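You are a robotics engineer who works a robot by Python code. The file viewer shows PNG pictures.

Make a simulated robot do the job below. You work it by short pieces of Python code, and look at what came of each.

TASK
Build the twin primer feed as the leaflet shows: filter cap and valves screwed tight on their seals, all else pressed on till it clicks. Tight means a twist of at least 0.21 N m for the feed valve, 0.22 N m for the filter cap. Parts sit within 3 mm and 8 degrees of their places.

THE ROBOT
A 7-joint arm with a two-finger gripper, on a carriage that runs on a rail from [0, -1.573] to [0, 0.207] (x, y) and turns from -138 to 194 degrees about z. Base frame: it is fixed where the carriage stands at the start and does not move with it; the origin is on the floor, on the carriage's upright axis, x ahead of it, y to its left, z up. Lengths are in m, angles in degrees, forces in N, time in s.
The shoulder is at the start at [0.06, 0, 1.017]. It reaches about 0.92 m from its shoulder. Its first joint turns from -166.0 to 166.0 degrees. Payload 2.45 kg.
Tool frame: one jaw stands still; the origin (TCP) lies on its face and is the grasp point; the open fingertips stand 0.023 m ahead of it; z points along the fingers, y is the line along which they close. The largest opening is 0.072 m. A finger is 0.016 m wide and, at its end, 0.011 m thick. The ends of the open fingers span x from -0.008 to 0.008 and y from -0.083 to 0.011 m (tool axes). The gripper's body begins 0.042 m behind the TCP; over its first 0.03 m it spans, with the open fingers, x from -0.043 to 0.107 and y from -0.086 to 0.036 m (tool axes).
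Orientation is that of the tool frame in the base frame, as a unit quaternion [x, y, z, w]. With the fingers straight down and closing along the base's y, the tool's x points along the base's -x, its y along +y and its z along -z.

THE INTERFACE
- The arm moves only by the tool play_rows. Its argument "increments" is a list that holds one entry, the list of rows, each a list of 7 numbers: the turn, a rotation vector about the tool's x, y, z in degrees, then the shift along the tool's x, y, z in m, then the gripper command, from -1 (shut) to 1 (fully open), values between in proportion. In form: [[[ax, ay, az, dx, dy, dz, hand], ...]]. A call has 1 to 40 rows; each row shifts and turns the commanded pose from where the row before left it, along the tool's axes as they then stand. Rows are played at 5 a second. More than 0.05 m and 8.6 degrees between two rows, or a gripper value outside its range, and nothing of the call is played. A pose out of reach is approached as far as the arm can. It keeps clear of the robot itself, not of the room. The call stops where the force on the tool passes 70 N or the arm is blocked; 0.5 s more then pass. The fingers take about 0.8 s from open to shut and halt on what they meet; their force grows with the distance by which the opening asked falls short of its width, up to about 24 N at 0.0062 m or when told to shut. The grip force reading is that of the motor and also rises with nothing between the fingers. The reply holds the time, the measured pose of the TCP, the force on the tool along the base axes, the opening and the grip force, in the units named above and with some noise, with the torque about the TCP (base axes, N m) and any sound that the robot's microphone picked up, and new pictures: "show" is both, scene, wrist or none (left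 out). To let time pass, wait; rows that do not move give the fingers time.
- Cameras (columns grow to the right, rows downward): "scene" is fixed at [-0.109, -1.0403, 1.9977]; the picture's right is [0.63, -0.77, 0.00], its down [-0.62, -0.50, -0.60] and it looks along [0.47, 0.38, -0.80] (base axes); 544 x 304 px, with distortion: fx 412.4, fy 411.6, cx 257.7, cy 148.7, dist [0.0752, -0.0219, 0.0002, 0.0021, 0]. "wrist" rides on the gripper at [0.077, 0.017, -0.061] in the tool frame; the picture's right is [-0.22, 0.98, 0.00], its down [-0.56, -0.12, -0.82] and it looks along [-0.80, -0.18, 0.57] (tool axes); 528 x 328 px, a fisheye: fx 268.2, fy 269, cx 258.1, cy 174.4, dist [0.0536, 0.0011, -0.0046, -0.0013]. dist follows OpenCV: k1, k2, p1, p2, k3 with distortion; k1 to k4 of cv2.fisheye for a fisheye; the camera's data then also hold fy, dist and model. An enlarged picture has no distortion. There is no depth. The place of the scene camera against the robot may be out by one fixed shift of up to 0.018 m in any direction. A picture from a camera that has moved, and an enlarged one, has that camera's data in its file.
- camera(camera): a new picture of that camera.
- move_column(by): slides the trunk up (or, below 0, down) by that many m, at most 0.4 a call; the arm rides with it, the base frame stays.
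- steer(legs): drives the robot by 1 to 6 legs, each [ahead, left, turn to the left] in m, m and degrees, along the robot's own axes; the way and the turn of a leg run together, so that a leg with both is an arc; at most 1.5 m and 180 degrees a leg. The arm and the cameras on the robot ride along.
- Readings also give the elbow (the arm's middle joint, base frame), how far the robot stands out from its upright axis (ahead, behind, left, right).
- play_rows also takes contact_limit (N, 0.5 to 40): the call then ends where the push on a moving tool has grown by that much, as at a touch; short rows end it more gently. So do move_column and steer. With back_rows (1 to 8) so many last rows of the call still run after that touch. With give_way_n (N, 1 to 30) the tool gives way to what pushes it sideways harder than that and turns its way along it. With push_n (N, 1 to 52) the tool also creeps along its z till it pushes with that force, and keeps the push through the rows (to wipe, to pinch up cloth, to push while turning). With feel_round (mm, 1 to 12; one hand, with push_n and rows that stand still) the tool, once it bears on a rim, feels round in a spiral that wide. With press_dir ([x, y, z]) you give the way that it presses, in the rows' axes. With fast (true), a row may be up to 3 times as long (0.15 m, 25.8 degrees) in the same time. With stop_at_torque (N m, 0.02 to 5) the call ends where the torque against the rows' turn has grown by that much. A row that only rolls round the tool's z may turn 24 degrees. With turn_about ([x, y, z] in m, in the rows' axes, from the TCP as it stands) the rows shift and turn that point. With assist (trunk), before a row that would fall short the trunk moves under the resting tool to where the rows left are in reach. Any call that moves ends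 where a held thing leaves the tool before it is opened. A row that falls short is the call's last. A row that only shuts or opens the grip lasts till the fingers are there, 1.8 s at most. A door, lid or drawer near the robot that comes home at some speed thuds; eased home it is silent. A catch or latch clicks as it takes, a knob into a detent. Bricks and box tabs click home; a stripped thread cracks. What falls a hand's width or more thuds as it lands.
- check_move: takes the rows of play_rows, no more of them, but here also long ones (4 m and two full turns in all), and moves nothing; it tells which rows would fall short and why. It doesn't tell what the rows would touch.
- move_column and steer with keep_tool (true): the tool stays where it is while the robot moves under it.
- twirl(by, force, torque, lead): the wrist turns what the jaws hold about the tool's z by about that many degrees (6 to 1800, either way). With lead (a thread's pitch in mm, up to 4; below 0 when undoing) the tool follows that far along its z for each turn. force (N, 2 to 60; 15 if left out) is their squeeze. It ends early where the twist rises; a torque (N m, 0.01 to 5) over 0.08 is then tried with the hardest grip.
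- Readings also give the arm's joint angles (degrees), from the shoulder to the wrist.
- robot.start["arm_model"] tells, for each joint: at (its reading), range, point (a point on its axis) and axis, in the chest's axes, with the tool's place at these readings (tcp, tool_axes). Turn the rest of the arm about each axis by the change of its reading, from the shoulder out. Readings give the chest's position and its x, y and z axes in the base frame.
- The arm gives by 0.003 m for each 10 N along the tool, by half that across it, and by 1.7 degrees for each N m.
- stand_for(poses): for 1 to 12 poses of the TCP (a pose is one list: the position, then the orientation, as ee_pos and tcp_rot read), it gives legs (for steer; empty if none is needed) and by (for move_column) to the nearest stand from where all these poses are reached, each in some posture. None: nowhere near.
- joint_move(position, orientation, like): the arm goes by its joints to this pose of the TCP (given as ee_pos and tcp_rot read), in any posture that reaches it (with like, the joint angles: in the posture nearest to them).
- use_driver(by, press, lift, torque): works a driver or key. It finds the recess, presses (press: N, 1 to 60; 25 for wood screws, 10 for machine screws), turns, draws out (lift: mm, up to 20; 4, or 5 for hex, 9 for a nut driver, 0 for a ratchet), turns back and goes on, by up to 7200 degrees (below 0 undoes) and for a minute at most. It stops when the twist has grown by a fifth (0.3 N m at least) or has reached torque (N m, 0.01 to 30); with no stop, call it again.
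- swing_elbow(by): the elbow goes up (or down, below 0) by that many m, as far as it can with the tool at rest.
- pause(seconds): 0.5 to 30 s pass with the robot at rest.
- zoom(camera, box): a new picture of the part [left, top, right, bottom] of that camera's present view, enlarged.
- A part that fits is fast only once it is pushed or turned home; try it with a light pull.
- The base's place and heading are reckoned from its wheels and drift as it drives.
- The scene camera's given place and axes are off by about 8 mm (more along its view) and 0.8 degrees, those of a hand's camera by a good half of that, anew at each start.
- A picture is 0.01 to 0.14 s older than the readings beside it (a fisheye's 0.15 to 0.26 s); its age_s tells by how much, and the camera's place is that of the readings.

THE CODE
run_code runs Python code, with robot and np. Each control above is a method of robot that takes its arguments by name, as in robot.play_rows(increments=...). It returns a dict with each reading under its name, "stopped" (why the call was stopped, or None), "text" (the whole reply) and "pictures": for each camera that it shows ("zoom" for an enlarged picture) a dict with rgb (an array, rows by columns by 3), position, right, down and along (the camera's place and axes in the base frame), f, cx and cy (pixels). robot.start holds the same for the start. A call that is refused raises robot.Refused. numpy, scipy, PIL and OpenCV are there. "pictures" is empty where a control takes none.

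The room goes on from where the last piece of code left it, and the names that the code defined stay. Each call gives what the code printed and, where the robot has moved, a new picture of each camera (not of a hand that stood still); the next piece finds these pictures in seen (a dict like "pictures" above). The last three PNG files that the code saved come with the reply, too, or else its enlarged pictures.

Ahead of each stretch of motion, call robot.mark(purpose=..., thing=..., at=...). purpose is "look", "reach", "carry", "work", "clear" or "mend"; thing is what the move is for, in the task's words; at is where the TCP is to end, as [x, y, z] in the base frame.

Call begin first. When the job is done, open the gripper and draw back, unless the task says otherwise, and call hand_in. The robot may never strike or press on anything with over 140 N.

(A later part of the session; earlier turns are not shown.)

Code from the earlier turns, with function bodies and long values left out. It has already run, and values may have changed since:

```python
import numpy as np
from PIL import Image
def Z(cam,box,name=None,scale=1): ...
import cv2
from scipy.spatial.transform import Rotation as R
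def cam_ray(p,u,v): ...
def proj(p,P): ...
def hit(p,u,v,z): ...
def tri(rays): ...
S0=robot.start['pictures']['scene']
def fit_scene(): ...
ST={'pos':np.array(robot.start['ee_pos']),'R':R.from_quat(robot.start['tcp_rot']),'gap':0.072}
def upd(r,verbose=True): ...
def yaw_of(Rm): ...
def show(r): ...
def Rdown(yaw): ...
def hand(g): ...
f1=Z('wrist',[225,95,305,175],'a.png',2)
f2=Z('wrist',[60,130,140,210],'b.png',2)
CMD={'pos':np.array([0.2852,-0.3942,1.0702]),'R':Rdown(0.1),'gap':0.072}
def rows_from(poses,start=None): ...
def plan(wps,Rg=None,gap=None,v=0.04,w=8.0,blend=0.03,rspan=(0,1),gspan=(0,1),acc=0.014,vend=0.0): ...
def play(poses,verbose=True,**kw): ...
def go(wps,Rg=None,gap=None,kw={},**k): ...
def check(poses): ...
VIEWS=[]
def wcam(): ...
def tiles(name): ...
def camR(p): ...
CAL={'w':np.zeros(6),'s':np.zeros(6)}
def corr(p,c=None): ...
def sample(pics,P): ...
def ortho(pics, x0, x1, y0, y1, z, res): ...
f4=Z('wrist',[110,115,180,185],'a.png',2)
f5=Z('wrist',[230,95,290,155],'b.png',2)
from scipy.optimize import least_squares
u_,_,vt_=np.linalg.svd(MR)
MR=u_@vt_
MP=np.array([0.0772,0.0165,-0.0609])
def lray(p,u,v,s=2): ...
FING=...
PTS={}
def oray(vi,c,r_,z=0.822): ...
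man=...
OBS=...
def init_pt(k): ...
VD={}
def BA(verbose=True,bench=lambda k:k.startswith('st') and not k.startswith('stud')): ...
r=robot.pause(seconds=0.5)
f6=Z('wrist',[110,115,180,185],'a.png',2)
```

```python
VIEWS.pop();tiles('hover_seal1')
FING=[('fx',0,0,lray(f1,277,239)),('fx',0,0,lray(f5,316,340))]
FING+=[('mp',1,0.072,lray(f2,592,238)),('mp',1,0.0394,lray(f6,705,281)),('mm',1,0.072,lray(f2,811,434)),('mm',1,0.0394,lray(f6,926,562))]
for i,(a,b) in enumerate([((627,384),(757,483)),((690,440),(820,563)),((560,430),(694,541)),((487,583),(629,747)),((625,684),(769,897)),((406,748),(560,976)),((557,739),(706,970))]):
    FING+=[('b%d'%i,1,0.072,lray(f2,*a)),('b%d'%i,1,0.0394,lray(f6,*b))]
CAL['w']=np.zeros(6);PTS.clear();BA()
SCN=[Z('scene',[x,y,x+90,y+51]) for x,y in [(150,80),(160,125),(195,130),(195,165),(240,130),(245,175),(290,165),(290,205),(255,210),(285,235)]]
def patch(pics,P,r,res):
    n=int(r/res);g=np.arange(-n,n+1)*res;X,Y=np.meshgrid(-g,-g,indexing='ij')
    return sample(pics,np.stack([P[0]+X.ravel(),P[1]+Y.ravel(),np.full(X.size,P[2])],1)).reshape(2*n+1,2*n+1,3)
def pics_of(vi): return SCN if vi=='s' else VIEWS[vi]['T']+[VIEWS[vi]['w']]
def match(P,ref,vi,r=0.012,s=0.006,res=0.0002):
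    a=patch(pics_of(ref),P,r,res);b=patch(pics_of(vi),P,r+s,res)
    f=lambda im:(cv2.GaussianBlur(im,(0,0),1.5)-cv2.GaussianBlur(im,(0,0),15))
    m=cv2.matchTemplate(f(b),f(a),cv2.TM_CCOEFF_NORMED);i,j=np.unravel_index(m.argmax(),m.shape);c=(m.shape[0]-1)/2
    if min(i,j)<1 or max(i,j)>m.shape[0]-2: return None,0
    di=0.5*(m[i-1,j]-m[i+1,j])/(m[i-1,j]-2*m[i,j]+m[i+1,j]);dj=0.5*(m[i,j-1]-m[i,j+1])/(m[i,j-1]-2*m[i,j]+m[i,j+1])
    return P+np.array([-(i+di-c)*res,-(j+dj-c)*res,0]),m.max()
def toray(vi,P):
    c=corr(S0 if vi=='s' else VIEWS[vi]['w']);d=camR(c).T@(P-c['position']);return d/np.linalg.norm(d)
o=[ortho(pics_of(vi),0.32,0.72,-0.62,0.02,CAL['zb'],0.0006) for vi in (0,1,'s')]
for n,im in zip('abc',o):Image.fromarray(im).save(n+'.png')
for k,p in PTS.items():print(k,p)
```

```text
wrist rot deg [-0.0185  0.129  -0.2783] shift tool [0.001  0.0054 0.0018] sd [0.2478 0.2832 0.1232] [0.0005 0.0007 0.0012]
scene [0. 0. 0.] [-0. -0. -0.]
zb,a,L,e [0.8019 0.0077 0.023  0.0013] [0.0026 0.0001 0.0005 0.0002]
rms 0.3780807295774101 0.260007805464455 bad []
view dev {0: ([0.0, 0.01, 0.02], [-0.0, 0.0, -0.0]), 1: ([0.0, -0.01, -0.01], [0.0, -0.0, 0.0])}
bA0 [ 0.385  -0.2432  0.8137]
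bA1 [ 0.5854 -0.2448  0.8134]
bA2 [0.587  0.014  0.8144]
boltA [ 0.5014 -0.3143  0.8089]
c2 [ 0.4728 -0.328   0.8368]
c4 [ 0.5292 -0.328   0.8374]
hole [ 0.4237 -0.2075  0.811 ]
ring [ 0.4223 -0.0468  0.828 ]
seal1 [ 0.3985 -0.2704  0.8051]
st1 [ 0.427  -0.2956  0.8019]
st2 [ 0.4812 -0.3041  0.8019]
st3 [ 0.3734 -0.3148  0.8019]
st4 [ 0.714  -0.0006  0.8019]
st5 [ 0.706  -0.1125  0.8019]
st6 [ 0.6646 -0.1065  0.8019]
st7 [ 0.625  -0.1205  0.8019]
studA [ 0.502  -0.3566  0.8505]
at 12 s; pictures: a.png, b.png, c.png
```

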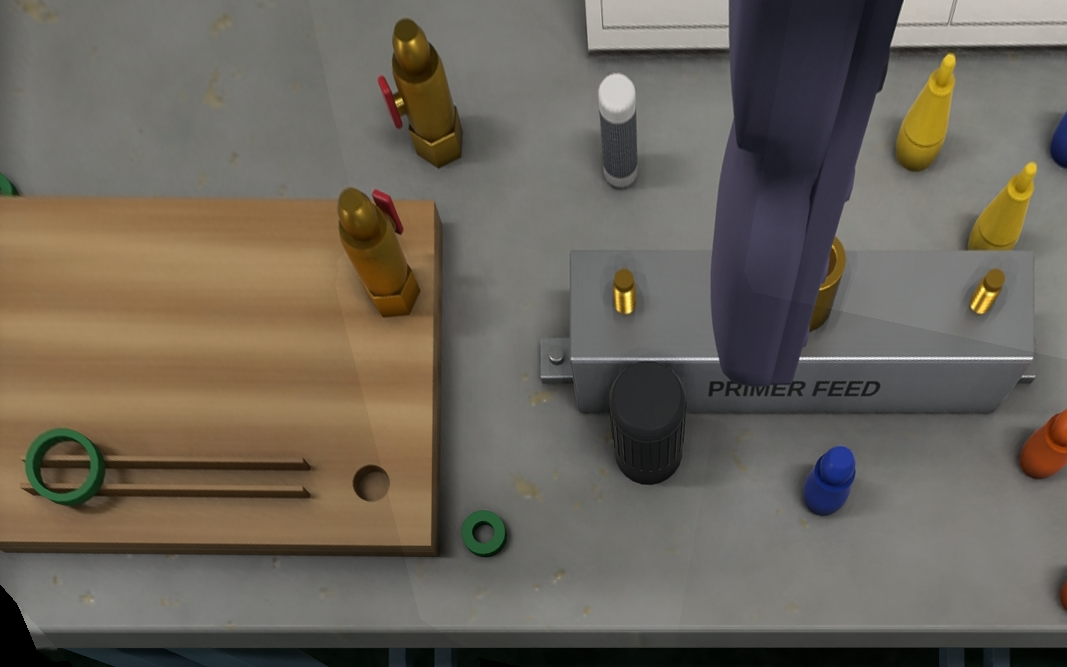

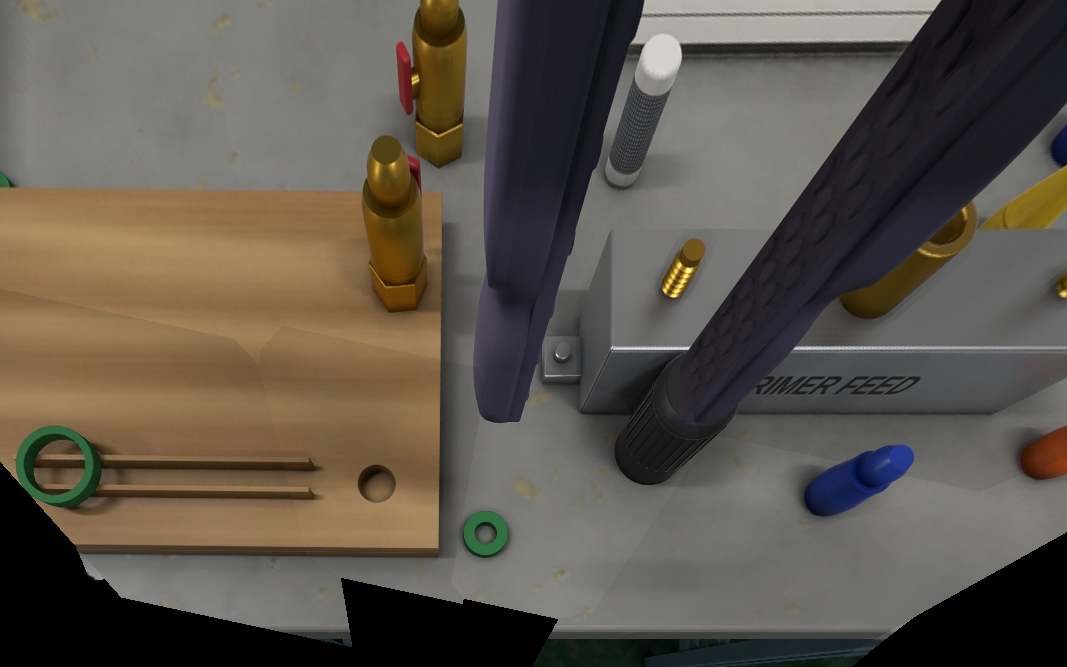

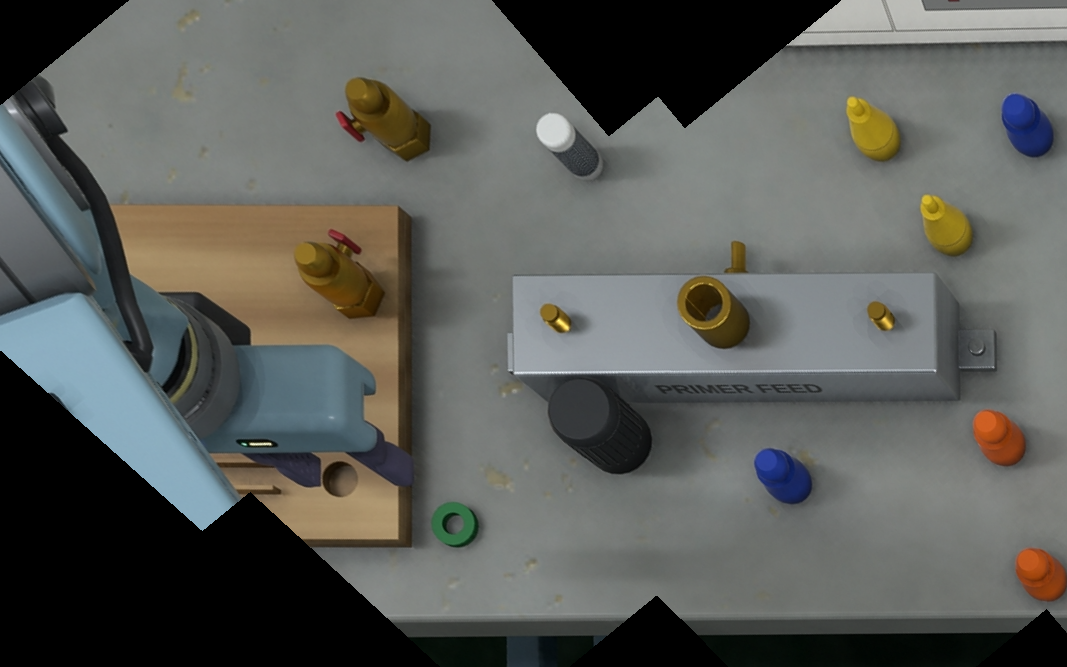

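```python
def oray2(vi,c,r_,z):
    return toray(vi,np.array([0.72-r_*0.0006,0.02-c*0.0006,z]))
zb0=CAL['zb']
for k,(c,r_) in {'st1':(497,478),'st2':(511,389),'st3':(530,565),'st5':(190,17),'st6':(182,88),'st7':(203,151),'seal1':(453,523),'hole':(340,479),'bA0':(399,540),'bA1':(398,207),'c2':(513,373),'c4':(513,275),'studA':(551,313)}.items():
    OBS.append((k,'s',oray2('s',c,r_,zb0),0.0012))
for k,l in {'studB':[(0,994,277),('s',877,311)],'c1':[(0,1034,359),('s',936,370)],'c3':[(0,1034,251),('s',934,273)],'c1b':[(0,996,411),(1,993,413),('s',959,399)],'filtT':[(0,616,91),(1,659,54),('s',553,130)],'yel1T':[(0,949,60),('s',853,102)],'yel2T':[(0,1031,168),('s',928,201)],'blue1T':[(0,841,456),(1,903,455),('s',766,459)],'v1T':[(0,349,197),(1,386,149),('s',304,252)],'v2T':[(0,404,28),('s',356,88)],'capT':[(0,647,395),('s',578,407)]}.items():
    for vi,c,r_ in l: OBS.append((k,vi,oray2(vi,c,r_,zb0),0.003 if vi!='s' else 0.0012))
BA()
def refine(k,vis,r=0.012,ref=None,thr=0.6,sg=0.0007,s=0.004):
    global OBS
    P=PTS[k].copy();ref=vis[0] if ref is None else ref;new=[(k,ref,toray(ref,P),sg if ref!='s' else 0.0004)]
    for vi in vis:
        if vi==ref: continue
        Q,sc=match(P,ref,vi,r,s)
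        if Q is not None and sc>thr:new.append((k,vi,toray(vi,Q),sg if vi!='s' else 0.0004))
        print(k,vi,None if Q is None else np.round((Q-P)*1000,1)[:2],round(float(sc),2),end=' ; ')
    if len(new)>1:
        done={n[1] for n in new};OBS=[o for o in OBS if not(o[0]==k and o[1] in done)]+new
    print()
for k in ['st1','st2','st3','st4','st5','st6','st7']: refine(k,[0,1,'s'],0.008)
refine('seal1',[1,0,'s'],0.014);refine('studA',[0,1,'s'],0.005);refine('studB',[0,'s'],0.005);refine('filtT',[0,1,'s'],0.008)
BA()
for k,p in PTS.items():print(k,p)
```

```text
wrist rot deg [-0.0146  0.1543 -0.278 ] shift tool [0.001  0.0054 0.0018] sd [0.2232 0.2498 0.1186] [0.0005 0.0007 0.0011]
scene [-0.2526  0.3568  0.2316] [ 0.002   0.0066 -0.025 ]
zb,a,L,e [0.8022 0.0077 0.023  0.0013] [0.0022 0.0001 0.0005 0.0002]
rms 0.3430556287426529 0.264922580005898 bad []
view dev {0: ([0.01, 0.01, 0.02], [-0.0, 0.0, -0.0]), 1: ([-0.0, -0.01, -0.01], [0.0, -0.0, 0.0])}
st1 1 [-0.2  0.2] 0.92 ; st1 s [0.1 0.4] 0.81 ; 
st2 1 [ 0.9 -1.1] 0.48 ; st2 s [-0.1  0.3] 0.87 ; 
st3 1 [-0.3  0.1] 0.72 ; st3 s [-0.2 -0.1] 0.82 ; 
st4 1 [-0.2 -0.2] 0.93 ; st4 s None 0.0 ; 
st5 1 [0.2 0.3] 0.92 ; st5 s [-0.1  0.8] 0.89 ; 
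st6 1 [-0.1  0.1] 0.92 ; st6 s [-0.2  0.8] 0.9 ; 
st7 1 [0.1 0.2] 0.95 ; st7 s [-0.2  0.9] 0.95 ; 
seal1 0 [ 0.1 -0.6] 0.76 ; seal1 s [-0.1 -0.8] 0.62 ; 
studA 1 [ 0.9 -0. ] 0.62 ; studA s [0.2 0.5] 0.71 ; 
studB s [0.5 0.3] 0.53 ; 
filtT 1 [-2.7  1.8] 0.63 ; filtT s [0.2 0.8] 0.68 ; 
wrist rot deg [-0.0222  0.1828 -0.2704] shift tool [0.0011 0.0054 0.0017] sd [0.1682 0.1938 0.1116] [0.0004 0.0006 0.001 ]
scene [-0.4679  0.2288  0.3795] [ 0.006   0.0015 -0.0287]
zb,a,L,e [0.8025 0.0077 0.023  0.0013] [0.0013 0.0001 0.0005 0.0002]
rms 0.44358826946235774 0.2678346966671053 bad []
view dev {0: ([0.01, 0.01, -0.0], [-0.0, 0.1, 0.0]), 1: ([-0.01, -0.01, 0.01], [0.0, -0.1, -0.0])}
bA0 [ 0.3847 -0.2431  0.8141]
bA1 [ 0.5846 -0.2446  0.814 ]
bA2 [0.5882 0.0158 0.8136]
boltA [ 0.5011 -0.314   0.8092]
c2 [ 0.4724 -0.3277  0.8373]
c4 [ 0.5298 -0.3279  0.8371]
hole [ 0.4223 -0.2078  0.8131]
ring [ 0.4233 -0.0446  0.8266]
seal1 [ 0.3987 -0.2705  0.8048]
st1 [ 0.4266 -0.2952  0.8025]
st2 [ 0.4806 -0.3038  0.8025]
st3 [ 0.373  -0.3145  0.8025]
st4 [ 0.7131 -0.0006  0.8025]
st5 [ 0.7056 -0.1121  0.8025]
st6 [ 0.6635 -0.1065  0.8025]
st7 [ 0.6245 -0.12    0.8025]
studA [ 0.5021 -0.3562  0.8508]
blue1T [ 0.4227 -0.4735  0.8345]
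c1 [ 0.4733 -0.5759  0.8365]
c1b [ 0.4728 -0.5762  0.8022]
c3 [ 0.5303 -0.5754  0.8371]
capT [ 0.4498 -0.3682  0.8416]
filtT [ 0.6174 -0.3506  0.8355]
studB [ 0.5026 -0.5464  0.8495]
v1T [ 0.5318 -0.2214  0.8595]
v2T [ 0.6348 -0.2428  0.8468]
yel1T [ 0.6304 -0.5292  0.8384]
yel2T [ 0.5722 -0.5727  0.8387]
at 12 s; pictures: none, as the robot has not moved
```

```python
def zat(cam,P,half,name=None,scale=2):
    p=wcam() if cam=='wrist' else S0
    c=corr(p);P=np.array(P,float);uv=proj(c,P)[0];dist=np.linalg.norm(P-c['position'])
    h=max(half/dist*p['f'],8);H,W=p['rgb'].shape[:2]
    box=[max(uv[0]-h,0),max(uv[1]-h,0),min(uv[0]+h,W),min(uv[1]+h,H)]
    return Z(cam,box,name,scale)
def overlay(p,circles=(),pts=(),name='a.png',scale=2,gain=1.0):
    c=corr(p);im=cv2.resize(np.clip(p['rgb']*gain,0,255).astype(np.uint8),None,fx=scale,fy=scale,interpolation=cv2.INTER_CUBIC)
    for x,y,z,r in circles:
        t=np.linspace(0,2*np.pi,60);uv=(proj(c,np.stack([x+r*np.cos(t),y+r*np.sin(t),z+0*t],1))+.5)*scale-.5
        for u,v in uv: cv2.circle(im,(int(round(u)),int(round(v))),1,(255,0,255),-1)
    for P in pts:
        u,v=(proj(c,np.array(P,float))[0]+.5)*scale-.5;cv2.drawMarker(im,(int(round(u)),int(round(v))),(255,255,0),cv2.MARKER_CROSS,14,1)
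    if name: Image.fromarray(im).save(name)
    return im
def rays_of(p,uv):
    c=corr(p);uv=np.asarray(uv,float)
    d=np.stack([(uv[:,0]-c['cx'])/c['f'],(uv[:,1]-c['cy'])/c['f'],np.ones(len(uv))],1)@camR(c).T
    return c['position'],d/np.linalg.norm(d,axis=1)[:,None]
def cmask(p,col):
    h=cv2.cvtColor(cv2.GaussianBlur(p['rgb'],(0,0),0.8),cv2.COLOR_RGB2HSV).astype(int);H,S,V=h[...,0],h[...,1],h[...,2]
    m={'green':(H>55)&(H<90)&(S>90)&(V>18),'blue':(H>105)&(H<130)&(S>120)&(V>20),'orange':((H<12)|(H>175))&(S>175)&(V>40),'yellow':(H>20)&(H<33)&(S>160)&(V>50),'brass':(H>12)&(H<30)&(S>165)&(V>20),'red':((H<5)|(H>165))&(S>150)&(V>40)}[col]
    return cv2.morphologyEx(m.astype(np.uint8),cv2.MORPH_OPEN,np.ones((3,3),np.uint8))
def outline(p,col,P,inner=False,excl=True):
    m=cmask(p,col);n,lab,st,ce=cv2.connectedComponentsWithStats(m);uv=proj(corr(p),np.array(P,float))[0]
    big=[i for i in range(1,n) if st[i,4]>80]
    i=min(big,key=lambda i:np.linalg.norm(ce[i]-uv)-0.5*np.sqrt(st[i,4]))
    mm=cv2.resize((lab==i).astype(np.uint8),None,fx=2,fy=2,interpolation=cv2.INTER_NEAREST)
    cs,hi=cv2.findContours(mm,cv2.RETR_CCOMP,cv2.CHAIN_APPROX_NONE);cs=sorted(cs,key=len,reverse=True)
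    pts=(cs[1 if inner else 0][:,0,:].astype(float)+.5)/2-.5
    H,W=m.shape;pts=pts[(pts[:,0]>1)&(pts[:,1]>1)&(pts[:,0]<W-2)&(pts[:,1]<H-2)]
    return pts[::max(1,len(pts)//250)]
def sil_res(o,d,cx,cy,zs,rs,mode='min'):
    t=(zs[None,:]-o[2])/d[:,2:3];x=o[0]+d[:,0:1]*t-cx;y=o[1]+d[:,1:2]*t-cy
    e=np.hypot(x,y)-rs[None,:];return e.min(1) if mode=='min' else e.max(1)
ZB=CAL['zb']
pw=zat('wrist',PTS['seal1'],0.02);psn=zat('scene',PTS['seal1'],0.025)
data=[(rays_of(p,outline(p,'green',PTS['seal1'])),rays_of(p,outline(p,'green',PTS['seal1'],True))) for p in (pw,psn)]
def f(x):
    zs=np.linspace(x[5],x[5]+x[2],5)
    return np.concatenate([np.r_[sil_res(*a,x[0],x[1],zs,np.full(5,x[3])),sil_res(*b,x[0],x[1],zs,np.full(5,x[4]),'max')] for a,b in data])
s=least_squares(f,[0.3987,-0.2705,0.004,0.013,0.006,ZB],loss='soft_l1',f_scale=0.0002);x=s.x;print(x,np.std(s.fun))
overlay(pw,[(x[0],x[1],x[5]+x[2],x[3]),(x[0],x[1],x[5]+x[2],x[4]),(x[0],x[1],x[5],x[3])],name='a.png')
pst=zat('wrist',PTS['studA']-[0,0,0.006],0.015)
overlay(pst,[(*PTS['studA'],0.005),(*PTS['studA'][:2],0.8372,0.006)],name='b.png')
pbo=zat('scene',[0.502,-0.451,0.85],0.03)
overlay(pbo,[(0.5023,-0.4513,0.8372,0.0165),(0.5023,-0.4513,0.861,0.0165)],name='c.png')
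```

```text
[ 0.3983 -0.2705  0.0035  0.0129  0.0066  0.8022] 0.00021297004216078684
at 12 s; pictures: a.png, b.png, c.png
```

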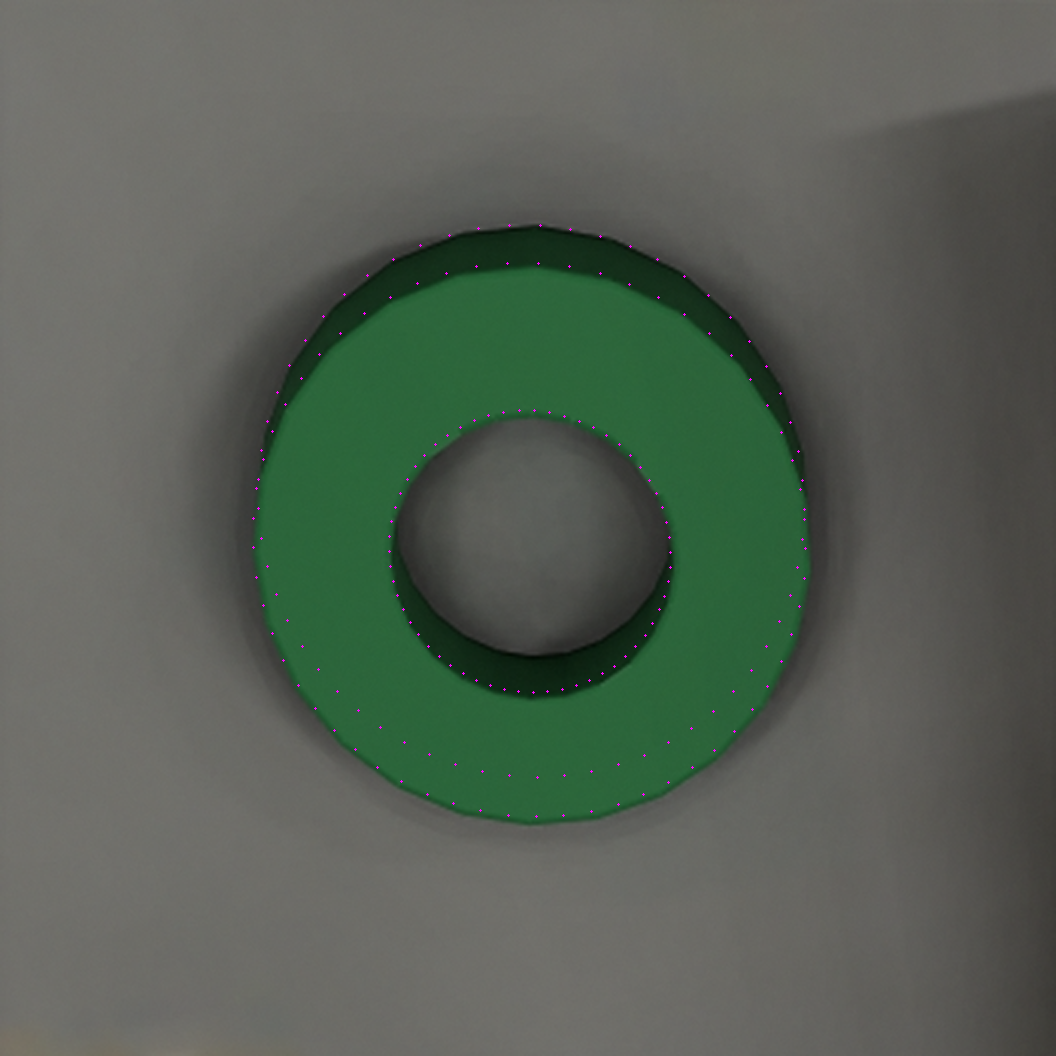

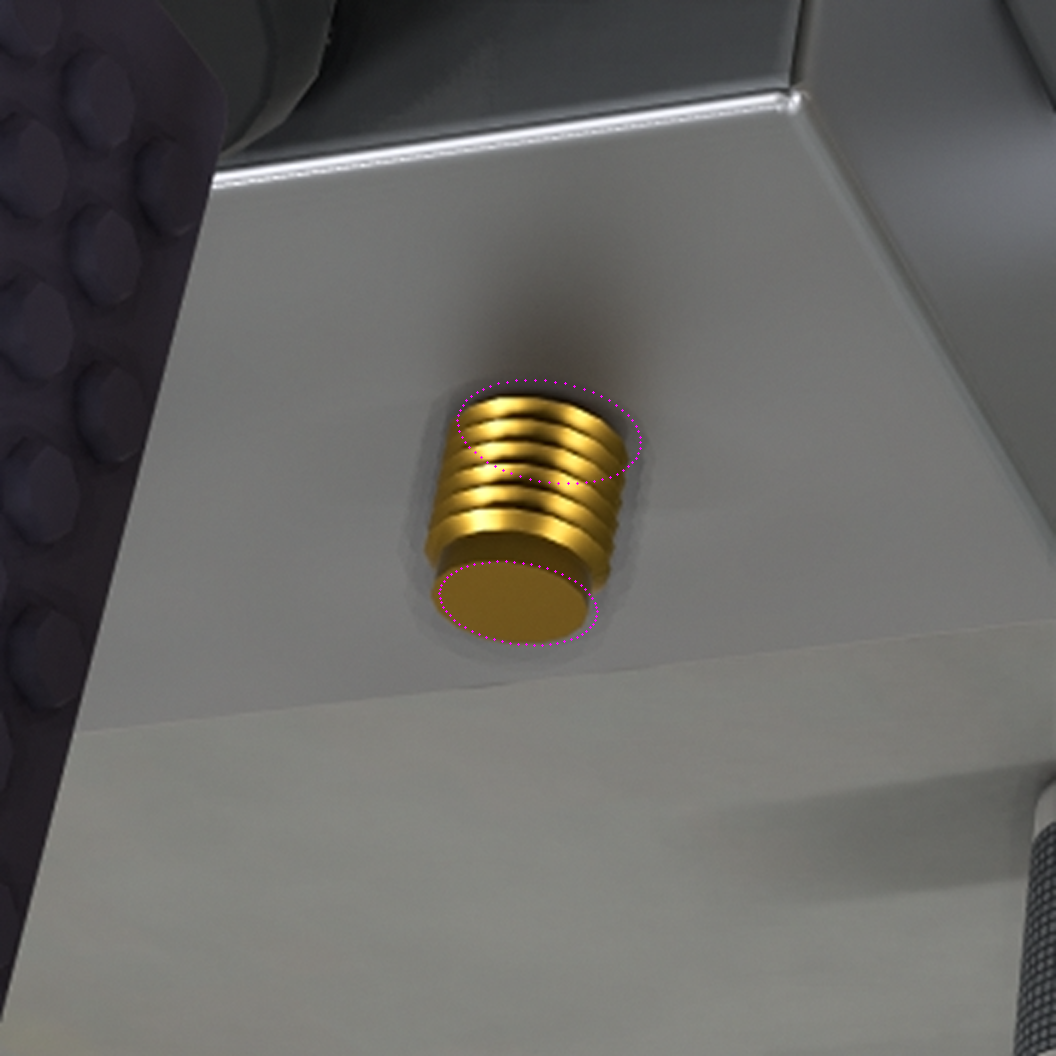

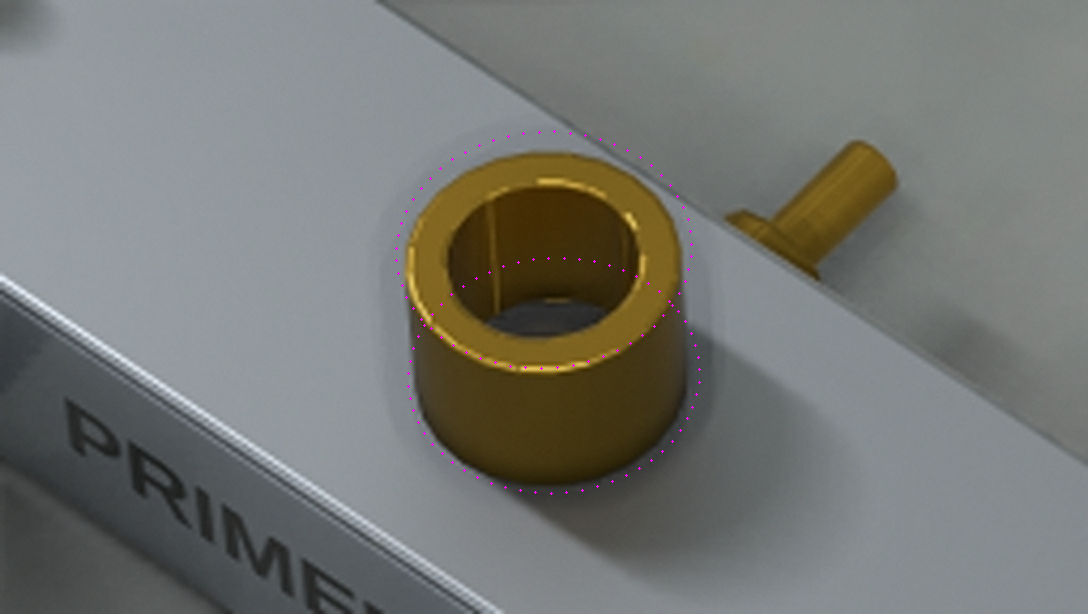

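```python
MR=np.array([[-0.217,0.9761,-0.0013],[-0.5612,-0.1258,-0.8181],[-0.7987,-0.1768,0.5751]]).T
u_,_,vt_=np.linalg.svd(MR);MR=u_@vt_;MP=np.array([0.077,0.0166,-0.061])
def tool_from(w):
    Rt=camR(w)@MR.T;return np.array(w['position'])-Rt@MP,R.from_matrix(Rt)
MPS=[]
def sync(verbose=True,setcmd=True):
    w=wcam();p,Rm=tool_from(w);MPS.append(Rm.inv().apply(np.array(w['position'])-ST['pos']))
    e=np.degrees((Rm*CMD['R'].inv()).as_rotvec())
    if verbose: print('tool',p,'minus cmd mm',np.round((p-CMD['pos'])*1000,2),'rot err',np.round(e,2),'yaw %.2f'%yaw_of(Rm))
    ST['tp'],ST['tR']=p,Rm
    if setcmd: CMD['pos']=p.copy();CMD['R']=Rm
    return p,Rm
def hold(n=1): return [(CMD['pos'].copy(),CMD['R'],CMD['gap'])]*n
def settle(pl,n=2): return pl+[pl[-1]]*n
def tcp_for(c,yaw,off):
    """TCP place so that the point c lies at tool (0,-off)"""
    return np.array(c,float)+Rdown(yaw).apply([0,off,0])
sync()
seal1=np.array([0.3983,-0.2705])
tgt=tcp_for([*seal1,ZB+0.023+0.014],90,0.013+0.003)
robot.mark(purpose='reach',thing='small seal',at=[*tgt[:2],ZB+0.023])
pl=settle(plan([tgt],Rdown(90),0.036));print(len(pl),check(pl))
r=play(pl);sync(setcmd=False)
v=tiles('low_seal1')
pw=zat('wrist',[*seal1,ZB],0.03)
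overlay(pw,[(*seal1,ZB+0.004,0.013),(*seal1,ZB+0.004,0.0067)],name='a.png')
Image.fromarray(ortho(pics_of(2),0.32,0.72,-0.62,0.02,ZB,0.0006)).save('b.png')
```

```text
tool [ 0.3841 -0.2667  0.9309] minus cmd mm [-1.87  1.35  0.9 ] rot err [ 0.   -0.    0.11] yaw 0.11
16 every row is in reach
t15.8 [ 0.3824 -0.2721  0.8391] yaw 89.7 tilt(-0.32,-0.16) F [-0.4, 0.2, -0.4] T [-0.01, 0.02, -0.01] gap 0.0366 gf 0.0 J [4.4, 43.4, 42.8, 132.8, -76.6, 35.3, -4.7] | stop: None ['mean force: [0.11, -0.04, -0.23]', "joints allow a turn about the tool's z of: [360.0, -170.0]"]
tool [ 0.3816 -0.2715  0.8381] minus cmd mm [-0.67 -1.04 -1.44] rot err [-0.15  0.01 -0.26] yaw 89.74
at 16 s; pictures: scene, wrist, a.png, b.png
```

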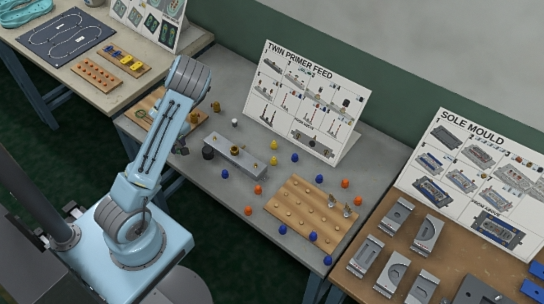

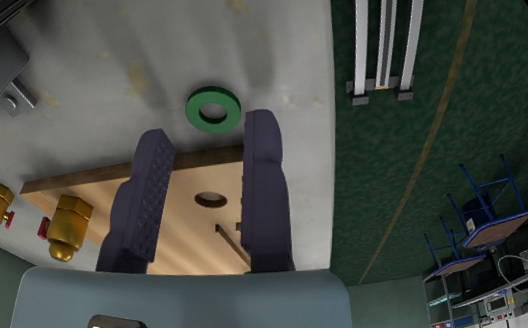

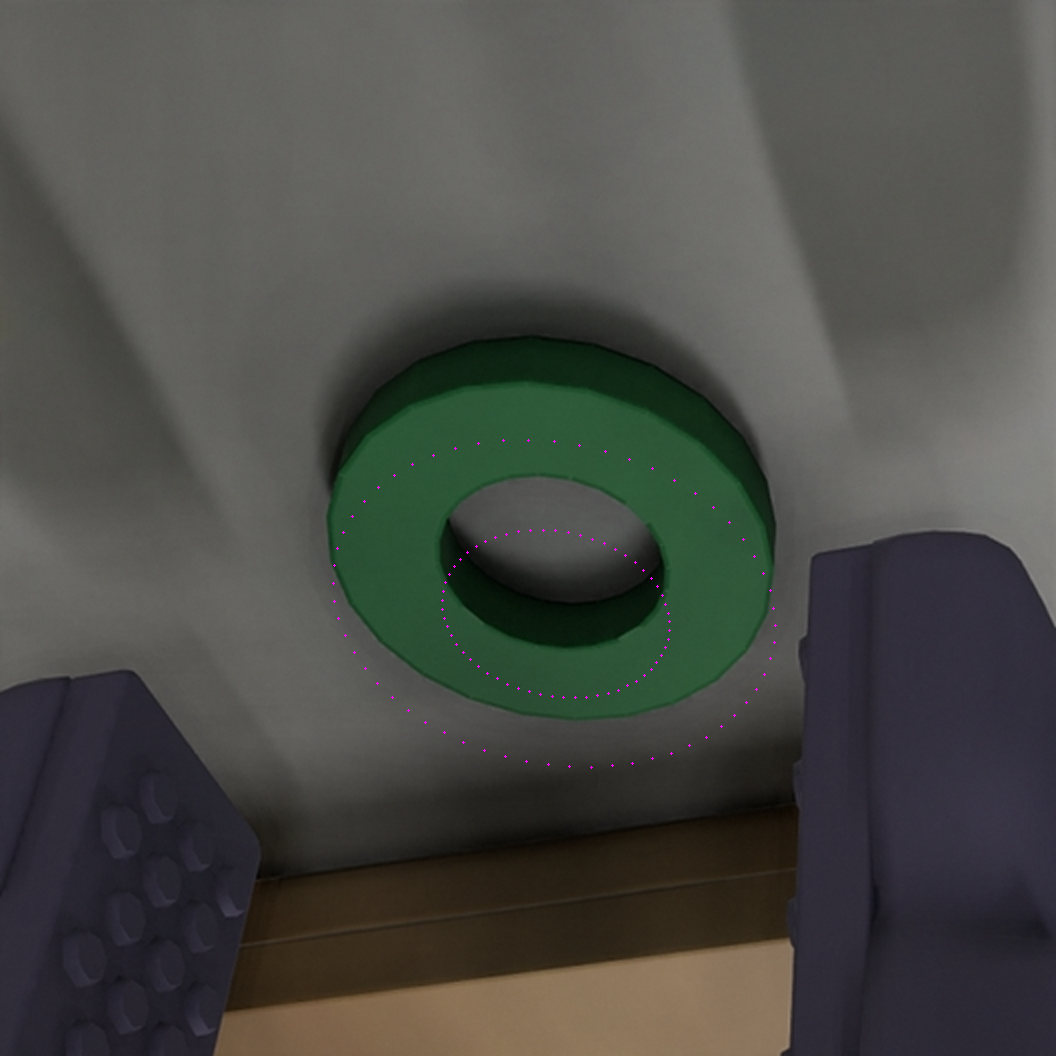

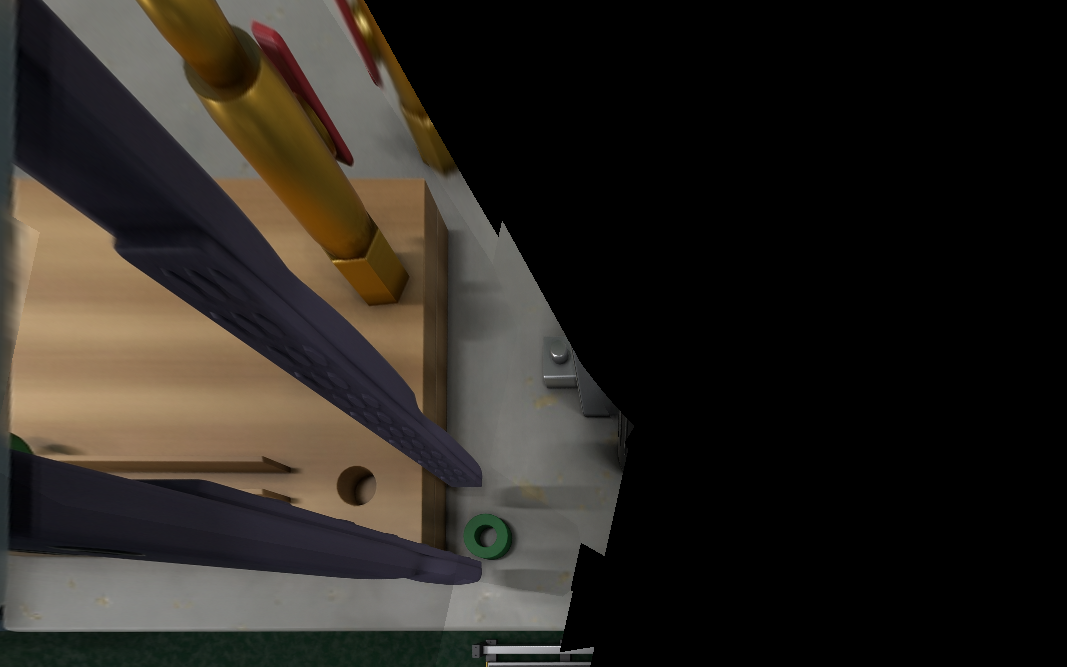

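```python
def fit_ring(p,P,ro=0.013,ri=0.0067,h=0.004,z0=None,col='green',inner=True):
    a=rays_of(p,outline(p,col,P));b=rays_of(p,outline(p,col,P,True)) if inner else None
    def f(x):
        zs=np.linspace(0,h,5)+(x[2] if z0 is None else z0)
        r=sil_res(*a,x[0],x[1],zs,np.full(5,ro))
        return np.r_[r,sil_res(*b,x[0],x[1],zs,np.full(5,ri),'max')] if inner else r
    s=least_squares(f,np.array(P,float),loss='cauchy',f_scale=0.0002,x_scale=0.001);return s.x,np.median(np.abs(s.fun))
print(fit_ring(pw,[*seal1,ZB]),fit_ring(pw,[*seal1,ZB],z0=ZB))
# fresh seal observations from the silhouette fit in each view
OBS=[o for o in OBS if o[0]!='seal1']
def best_tile(vi,P):
    def m(p):
        uv=proj(corr(p),P)[0];h,w=p['rgb'].shape[:2];return min(uv[0],w-uv[0],uv[1],h-uv[1])
    return max(SCN if vi=='s' else VIEWS[vi]['T'],key=m)
for vi,p in [(0,best_tile(0,PTS['seal1'])),(1,best_tile(1,PTS['seal1'])),(2,pw),('s',psn)]:
    x,e=fit_ring(p,[*seal1,ZB],z0=ZB);print(vi,x,e);OBS.append(('seal1',vi,toray(vi,x+[0,0,0.002]),0.0005 if vi!='s' else 0.0002))
for k in ['st1','st2','st3']: refine(k,[1,0,2,'s'] if k!='st2' else [0,2,'s'],0.007,s=0.006,thr=0.5)
p2=zat('wrist',PTS['bA0'],0.015);overlay(p2,pts=[PTS['bA0']],name='a.png')
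p3=zat('wrist',PTS['hole'],0.02);overlay(p3,[(*PTS['hole'][:2],0.8141,0.0105)],name='b.png')
p4=zat('wrist',PTS['bA1'],0.03);overlay(p4,pts=[PTS['bA1']],name='c.png')
BA()
```

```text
(array([ 0.3982, -0.2722,  0.7999]), np.float64(7.46407078930679e-05)) (array([ 0.3973, -0.274 ,  0.8025]), np.float64(0.00024004628298008712))
0 [ 0.3988 -0.2706  0.8025] 0.00035390135613305035
1 [ 0.3983 -0.2705  0.8025] 0.00011238671347263158
2 [ 0.3973 -0.274   0.8025] 0.00024004628298008712
s [ 0.3979 -0.2709  0.8025] 0.00017069021778762065
st1 0 [ 0.2 -0.3] 0.89 ; st1 2 [-1.4 -3.7] 0.51 ; st1 s [0.4 0. ] 0.82 ; 
st2 2 [-1.7 -3.3] 0.73 ; st2 s [ 0.1 -0.2] 0.87 ; 
st3 0 [ 0.4 -0.2] 0.71 ; st3 2 [-0.8 -2.6] 0.28 ; st3 s [0.1 0.1] 0.86 ; 
wrist rot deg [ 0.0746 -0.0143 -0.3461] shift tool [-0.0002  0.0049  0.0028] sd [0.1428 0.1591 0.1062] [0.0004 0.0005 0.0007]
scene [-0.6688  0.1041  0.4813] [ 0.0104 -0.002  -0.0227]
zb,a,L,e [0.8009 0.0076 0.023  0.001 ] [0.0009 0.0001 0.0005 0.0002]
rms 0.5469196065744412 0.4692760428085149 bad []
view dev {0: ([0.01, 0.02, 0.02], [-0.1, 0.1, 0.0]), 1: ([-0.02, 0.01, -0.03], [-0.2, -0.4, -0.1]), 2: ([0.03, -0.01, -0.01], [0.5, 0.3, 0.1])}
at 16 s; pictures: a.png, b.png, c.png
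```

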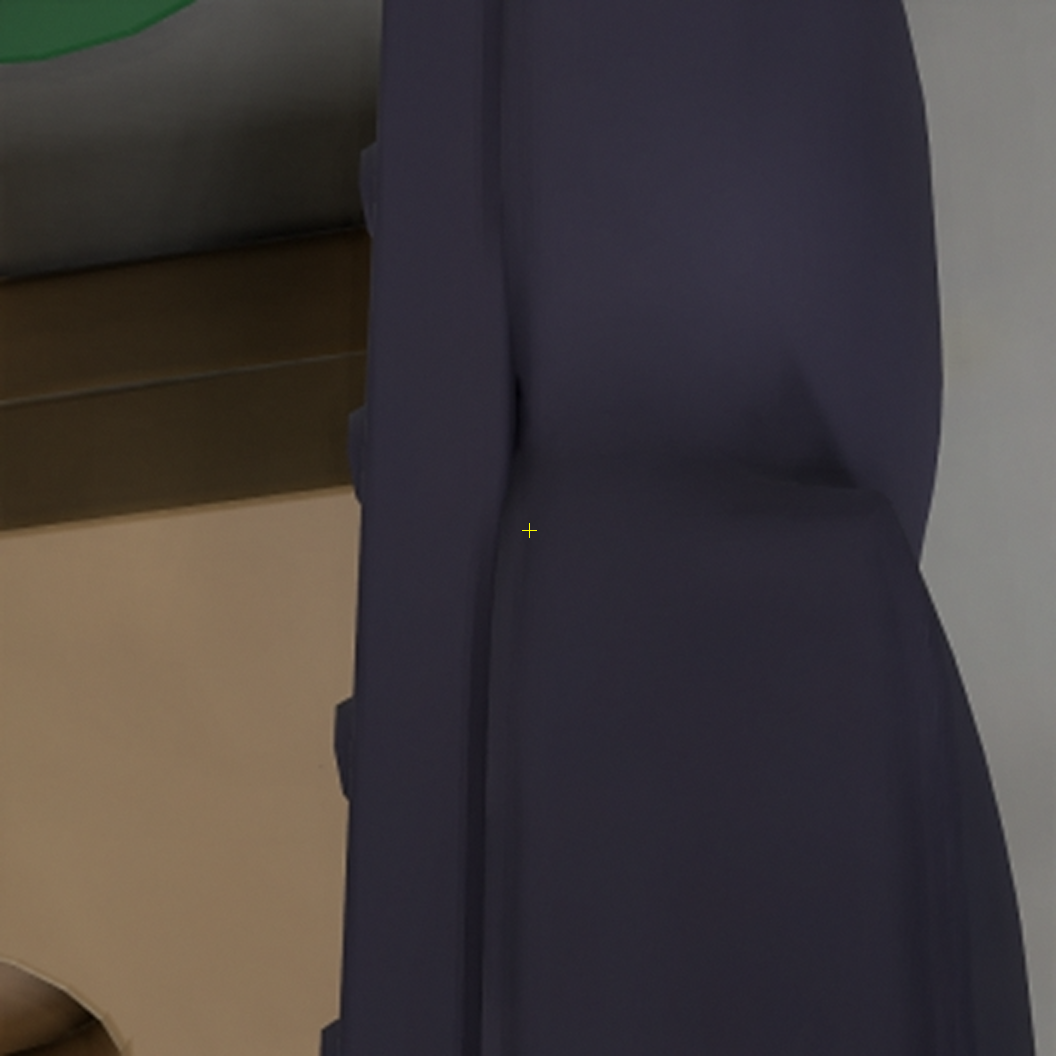

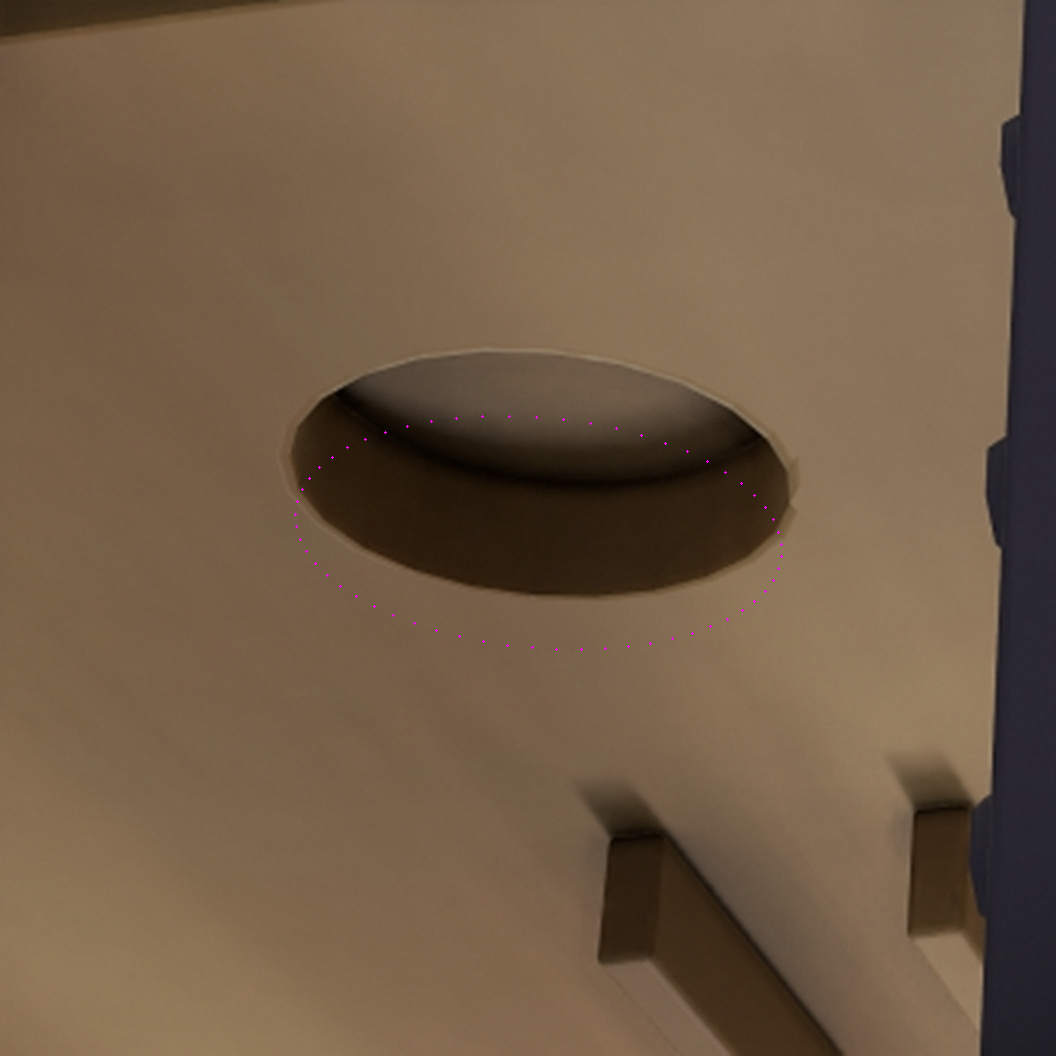

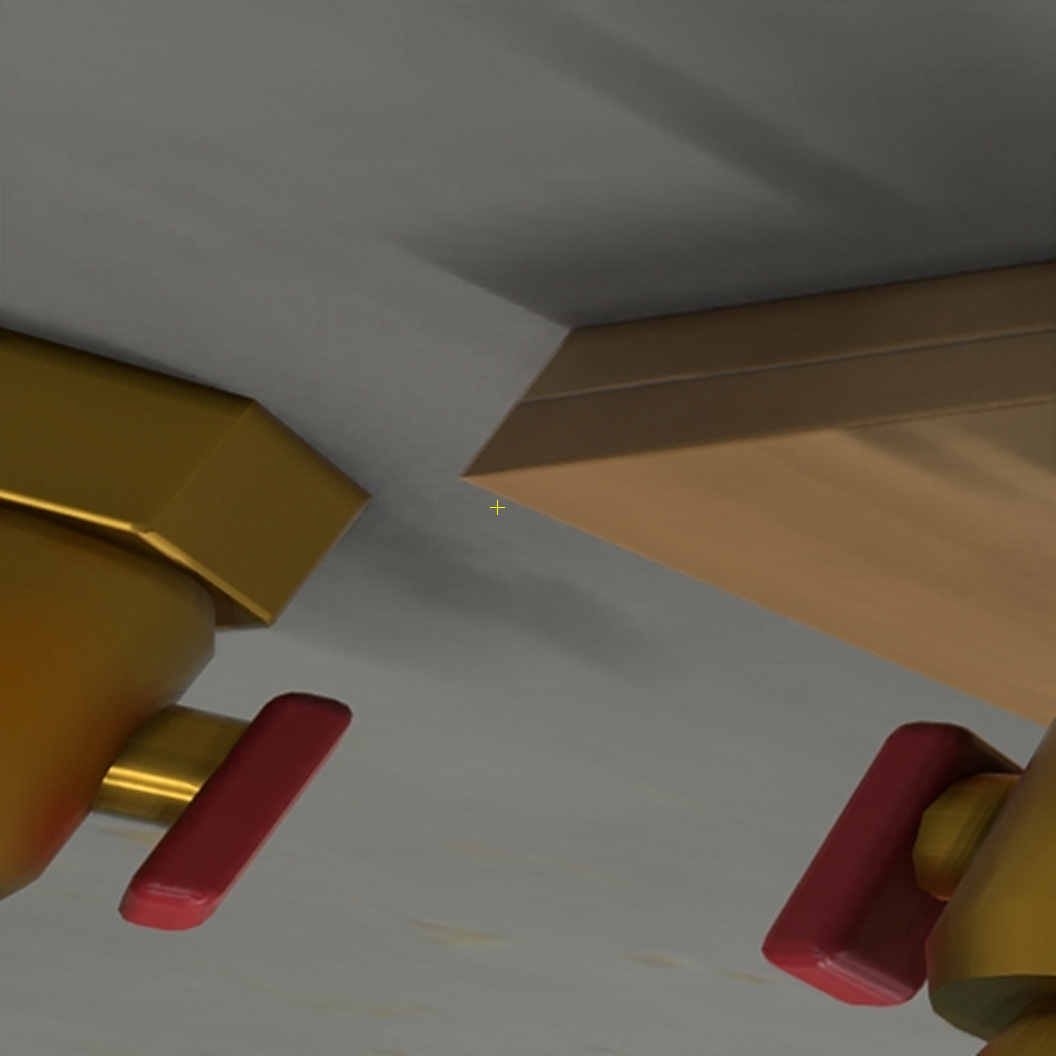

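```python
OBS.append(('bA1',2,lray(p4,463,477),0.0007))
BA();ZB=CAL['zb']
x,e=fit_ring(pw,[*seal1,ZB]);print(x,e,PTS['seal1'])
seal1=(x[:2]+PTS['seal1'][:2])/2
sync()
tgt=tcp_for([*seal1,0.8005+0.023+0.003],90,0.013+0.002);print(tgt)
pl=plan([[*tgt[:2],tgt[2]+0.006],tgt],Rdown(90),v=0.008,acc=0.004)
r=play(pl)
r=go([tgt-[0,0,0.007]],v=0.001,acc=0.001,kw=dict(contact_limit=2.5))
r=robot.pause(seconds=0.5);upd(r);sync(setcmd=False)
pw=zat('wrist',[*seal1,ZB],0.03)
overlay(pw,[(*seal1,ZB+0.004,0.013),(*seal1,ZB+0.004,0.0067)],name='a.png');print(fit_ring(pw,[*seal1,ZB]))
```

```text
wrist rot deg [ 0.0793  0.0005 -0.3365] shift tool [-0.0002  0.0048  0.0028] sd [0.1432 0.1578 0.1052] [0.0004 0.0005 0.0007]
scene [-0.6514  0.1039  0.4853] [ 0.0103 -0.0016 -0.0225]
zb,a,L,e [0.8009 0.0076 0.023  0.001 ] [0.0009 0.0001 0.0005 0.0002]
rms 0.5406770392530751 0.4887517713797356 bad []
view dev {0: ([0.01, 0.02, 0.01], [-0.1, 0.0, 0.0]), 1: ([-0.02, 0.01, -0.04], [-0.2, -0.4, -0.1]), 2: ([0.02, -0.01, -0.0], [0.6, 0.3, 0.1])}
[ 0.3991 -0.2712  0.7987] 7.748663258792376e-05 [ 0.399  -0.2722  0.8029]
tool [ 0.3816 -0.2715  0.8381] minus cmd mm [-0.67 -1.04 -1.44] rot err [-0.15  0.01 -0.26] yaw 89.74
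[ 0.3841 -0.2717  0.8265]
t16.8 [ 0.3841 -0.2711  0.8265] yaw 90.2 tilt(0.24,0.08) F [-0.1, 0.5, 0.6] T [-0.02, 0.01, -0.01] gap 0.0366 gf 0.1 J [3.1, 44.6, 40.6, 132.8, -79.7, 33.5, -1.8] | stop: None ["joints allow a turn about the tool's z of: [330.0, -170.0]"]
t18.6 [ 0.3851 -0.2725  0.8237] yaw 90.2 tilt(0.24,0.08) F [0.9, 0.7, -0.3] T [-0.03, -0.04, 0.02] gap 0.0366 gf 0.1 J [2.7, 45.0, 40.0, 132.7, -80.5, 33.1, -0.9] | stop: stopped in row 6: the force on the tool changed by as much as was asked; the commanded pose now lies on the row's line, as far along as the tool got ["joints allow a turn about the tool's z of: [330.0, -170.0]", "stopped in row 6: the force on the tool changed by as much as was asked; the commanded pose now lies on the row's line, as far along as the tool got"]
t19.1 [ 0.3851 -0.2725  0.8237] yaw 90.2 tilt(0.24,0.08) F [-0.2, -0.2, -0.3] T [-0.01, -0.02, 0.0] gap 0.0366 gf 0.1 J [2.7, 45.0, 40.0, 132.8, -80.5, 33.0, -0.8] | stop: None ['mean force: [0.17, 0.08, -0.38]']
tool [ 0.3845 -0.2722  0.8238] minus cmd mm [ 0.42 -0.52  4.25] rot err [ 0.24 -0.42  0.1 ] yaw 90.10
(array([ 0.4002, -0.2713,  0.7994]), np.float64(8.976946962711016e-05))
at 19 s; pictures: scene, wrist, a.png
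```

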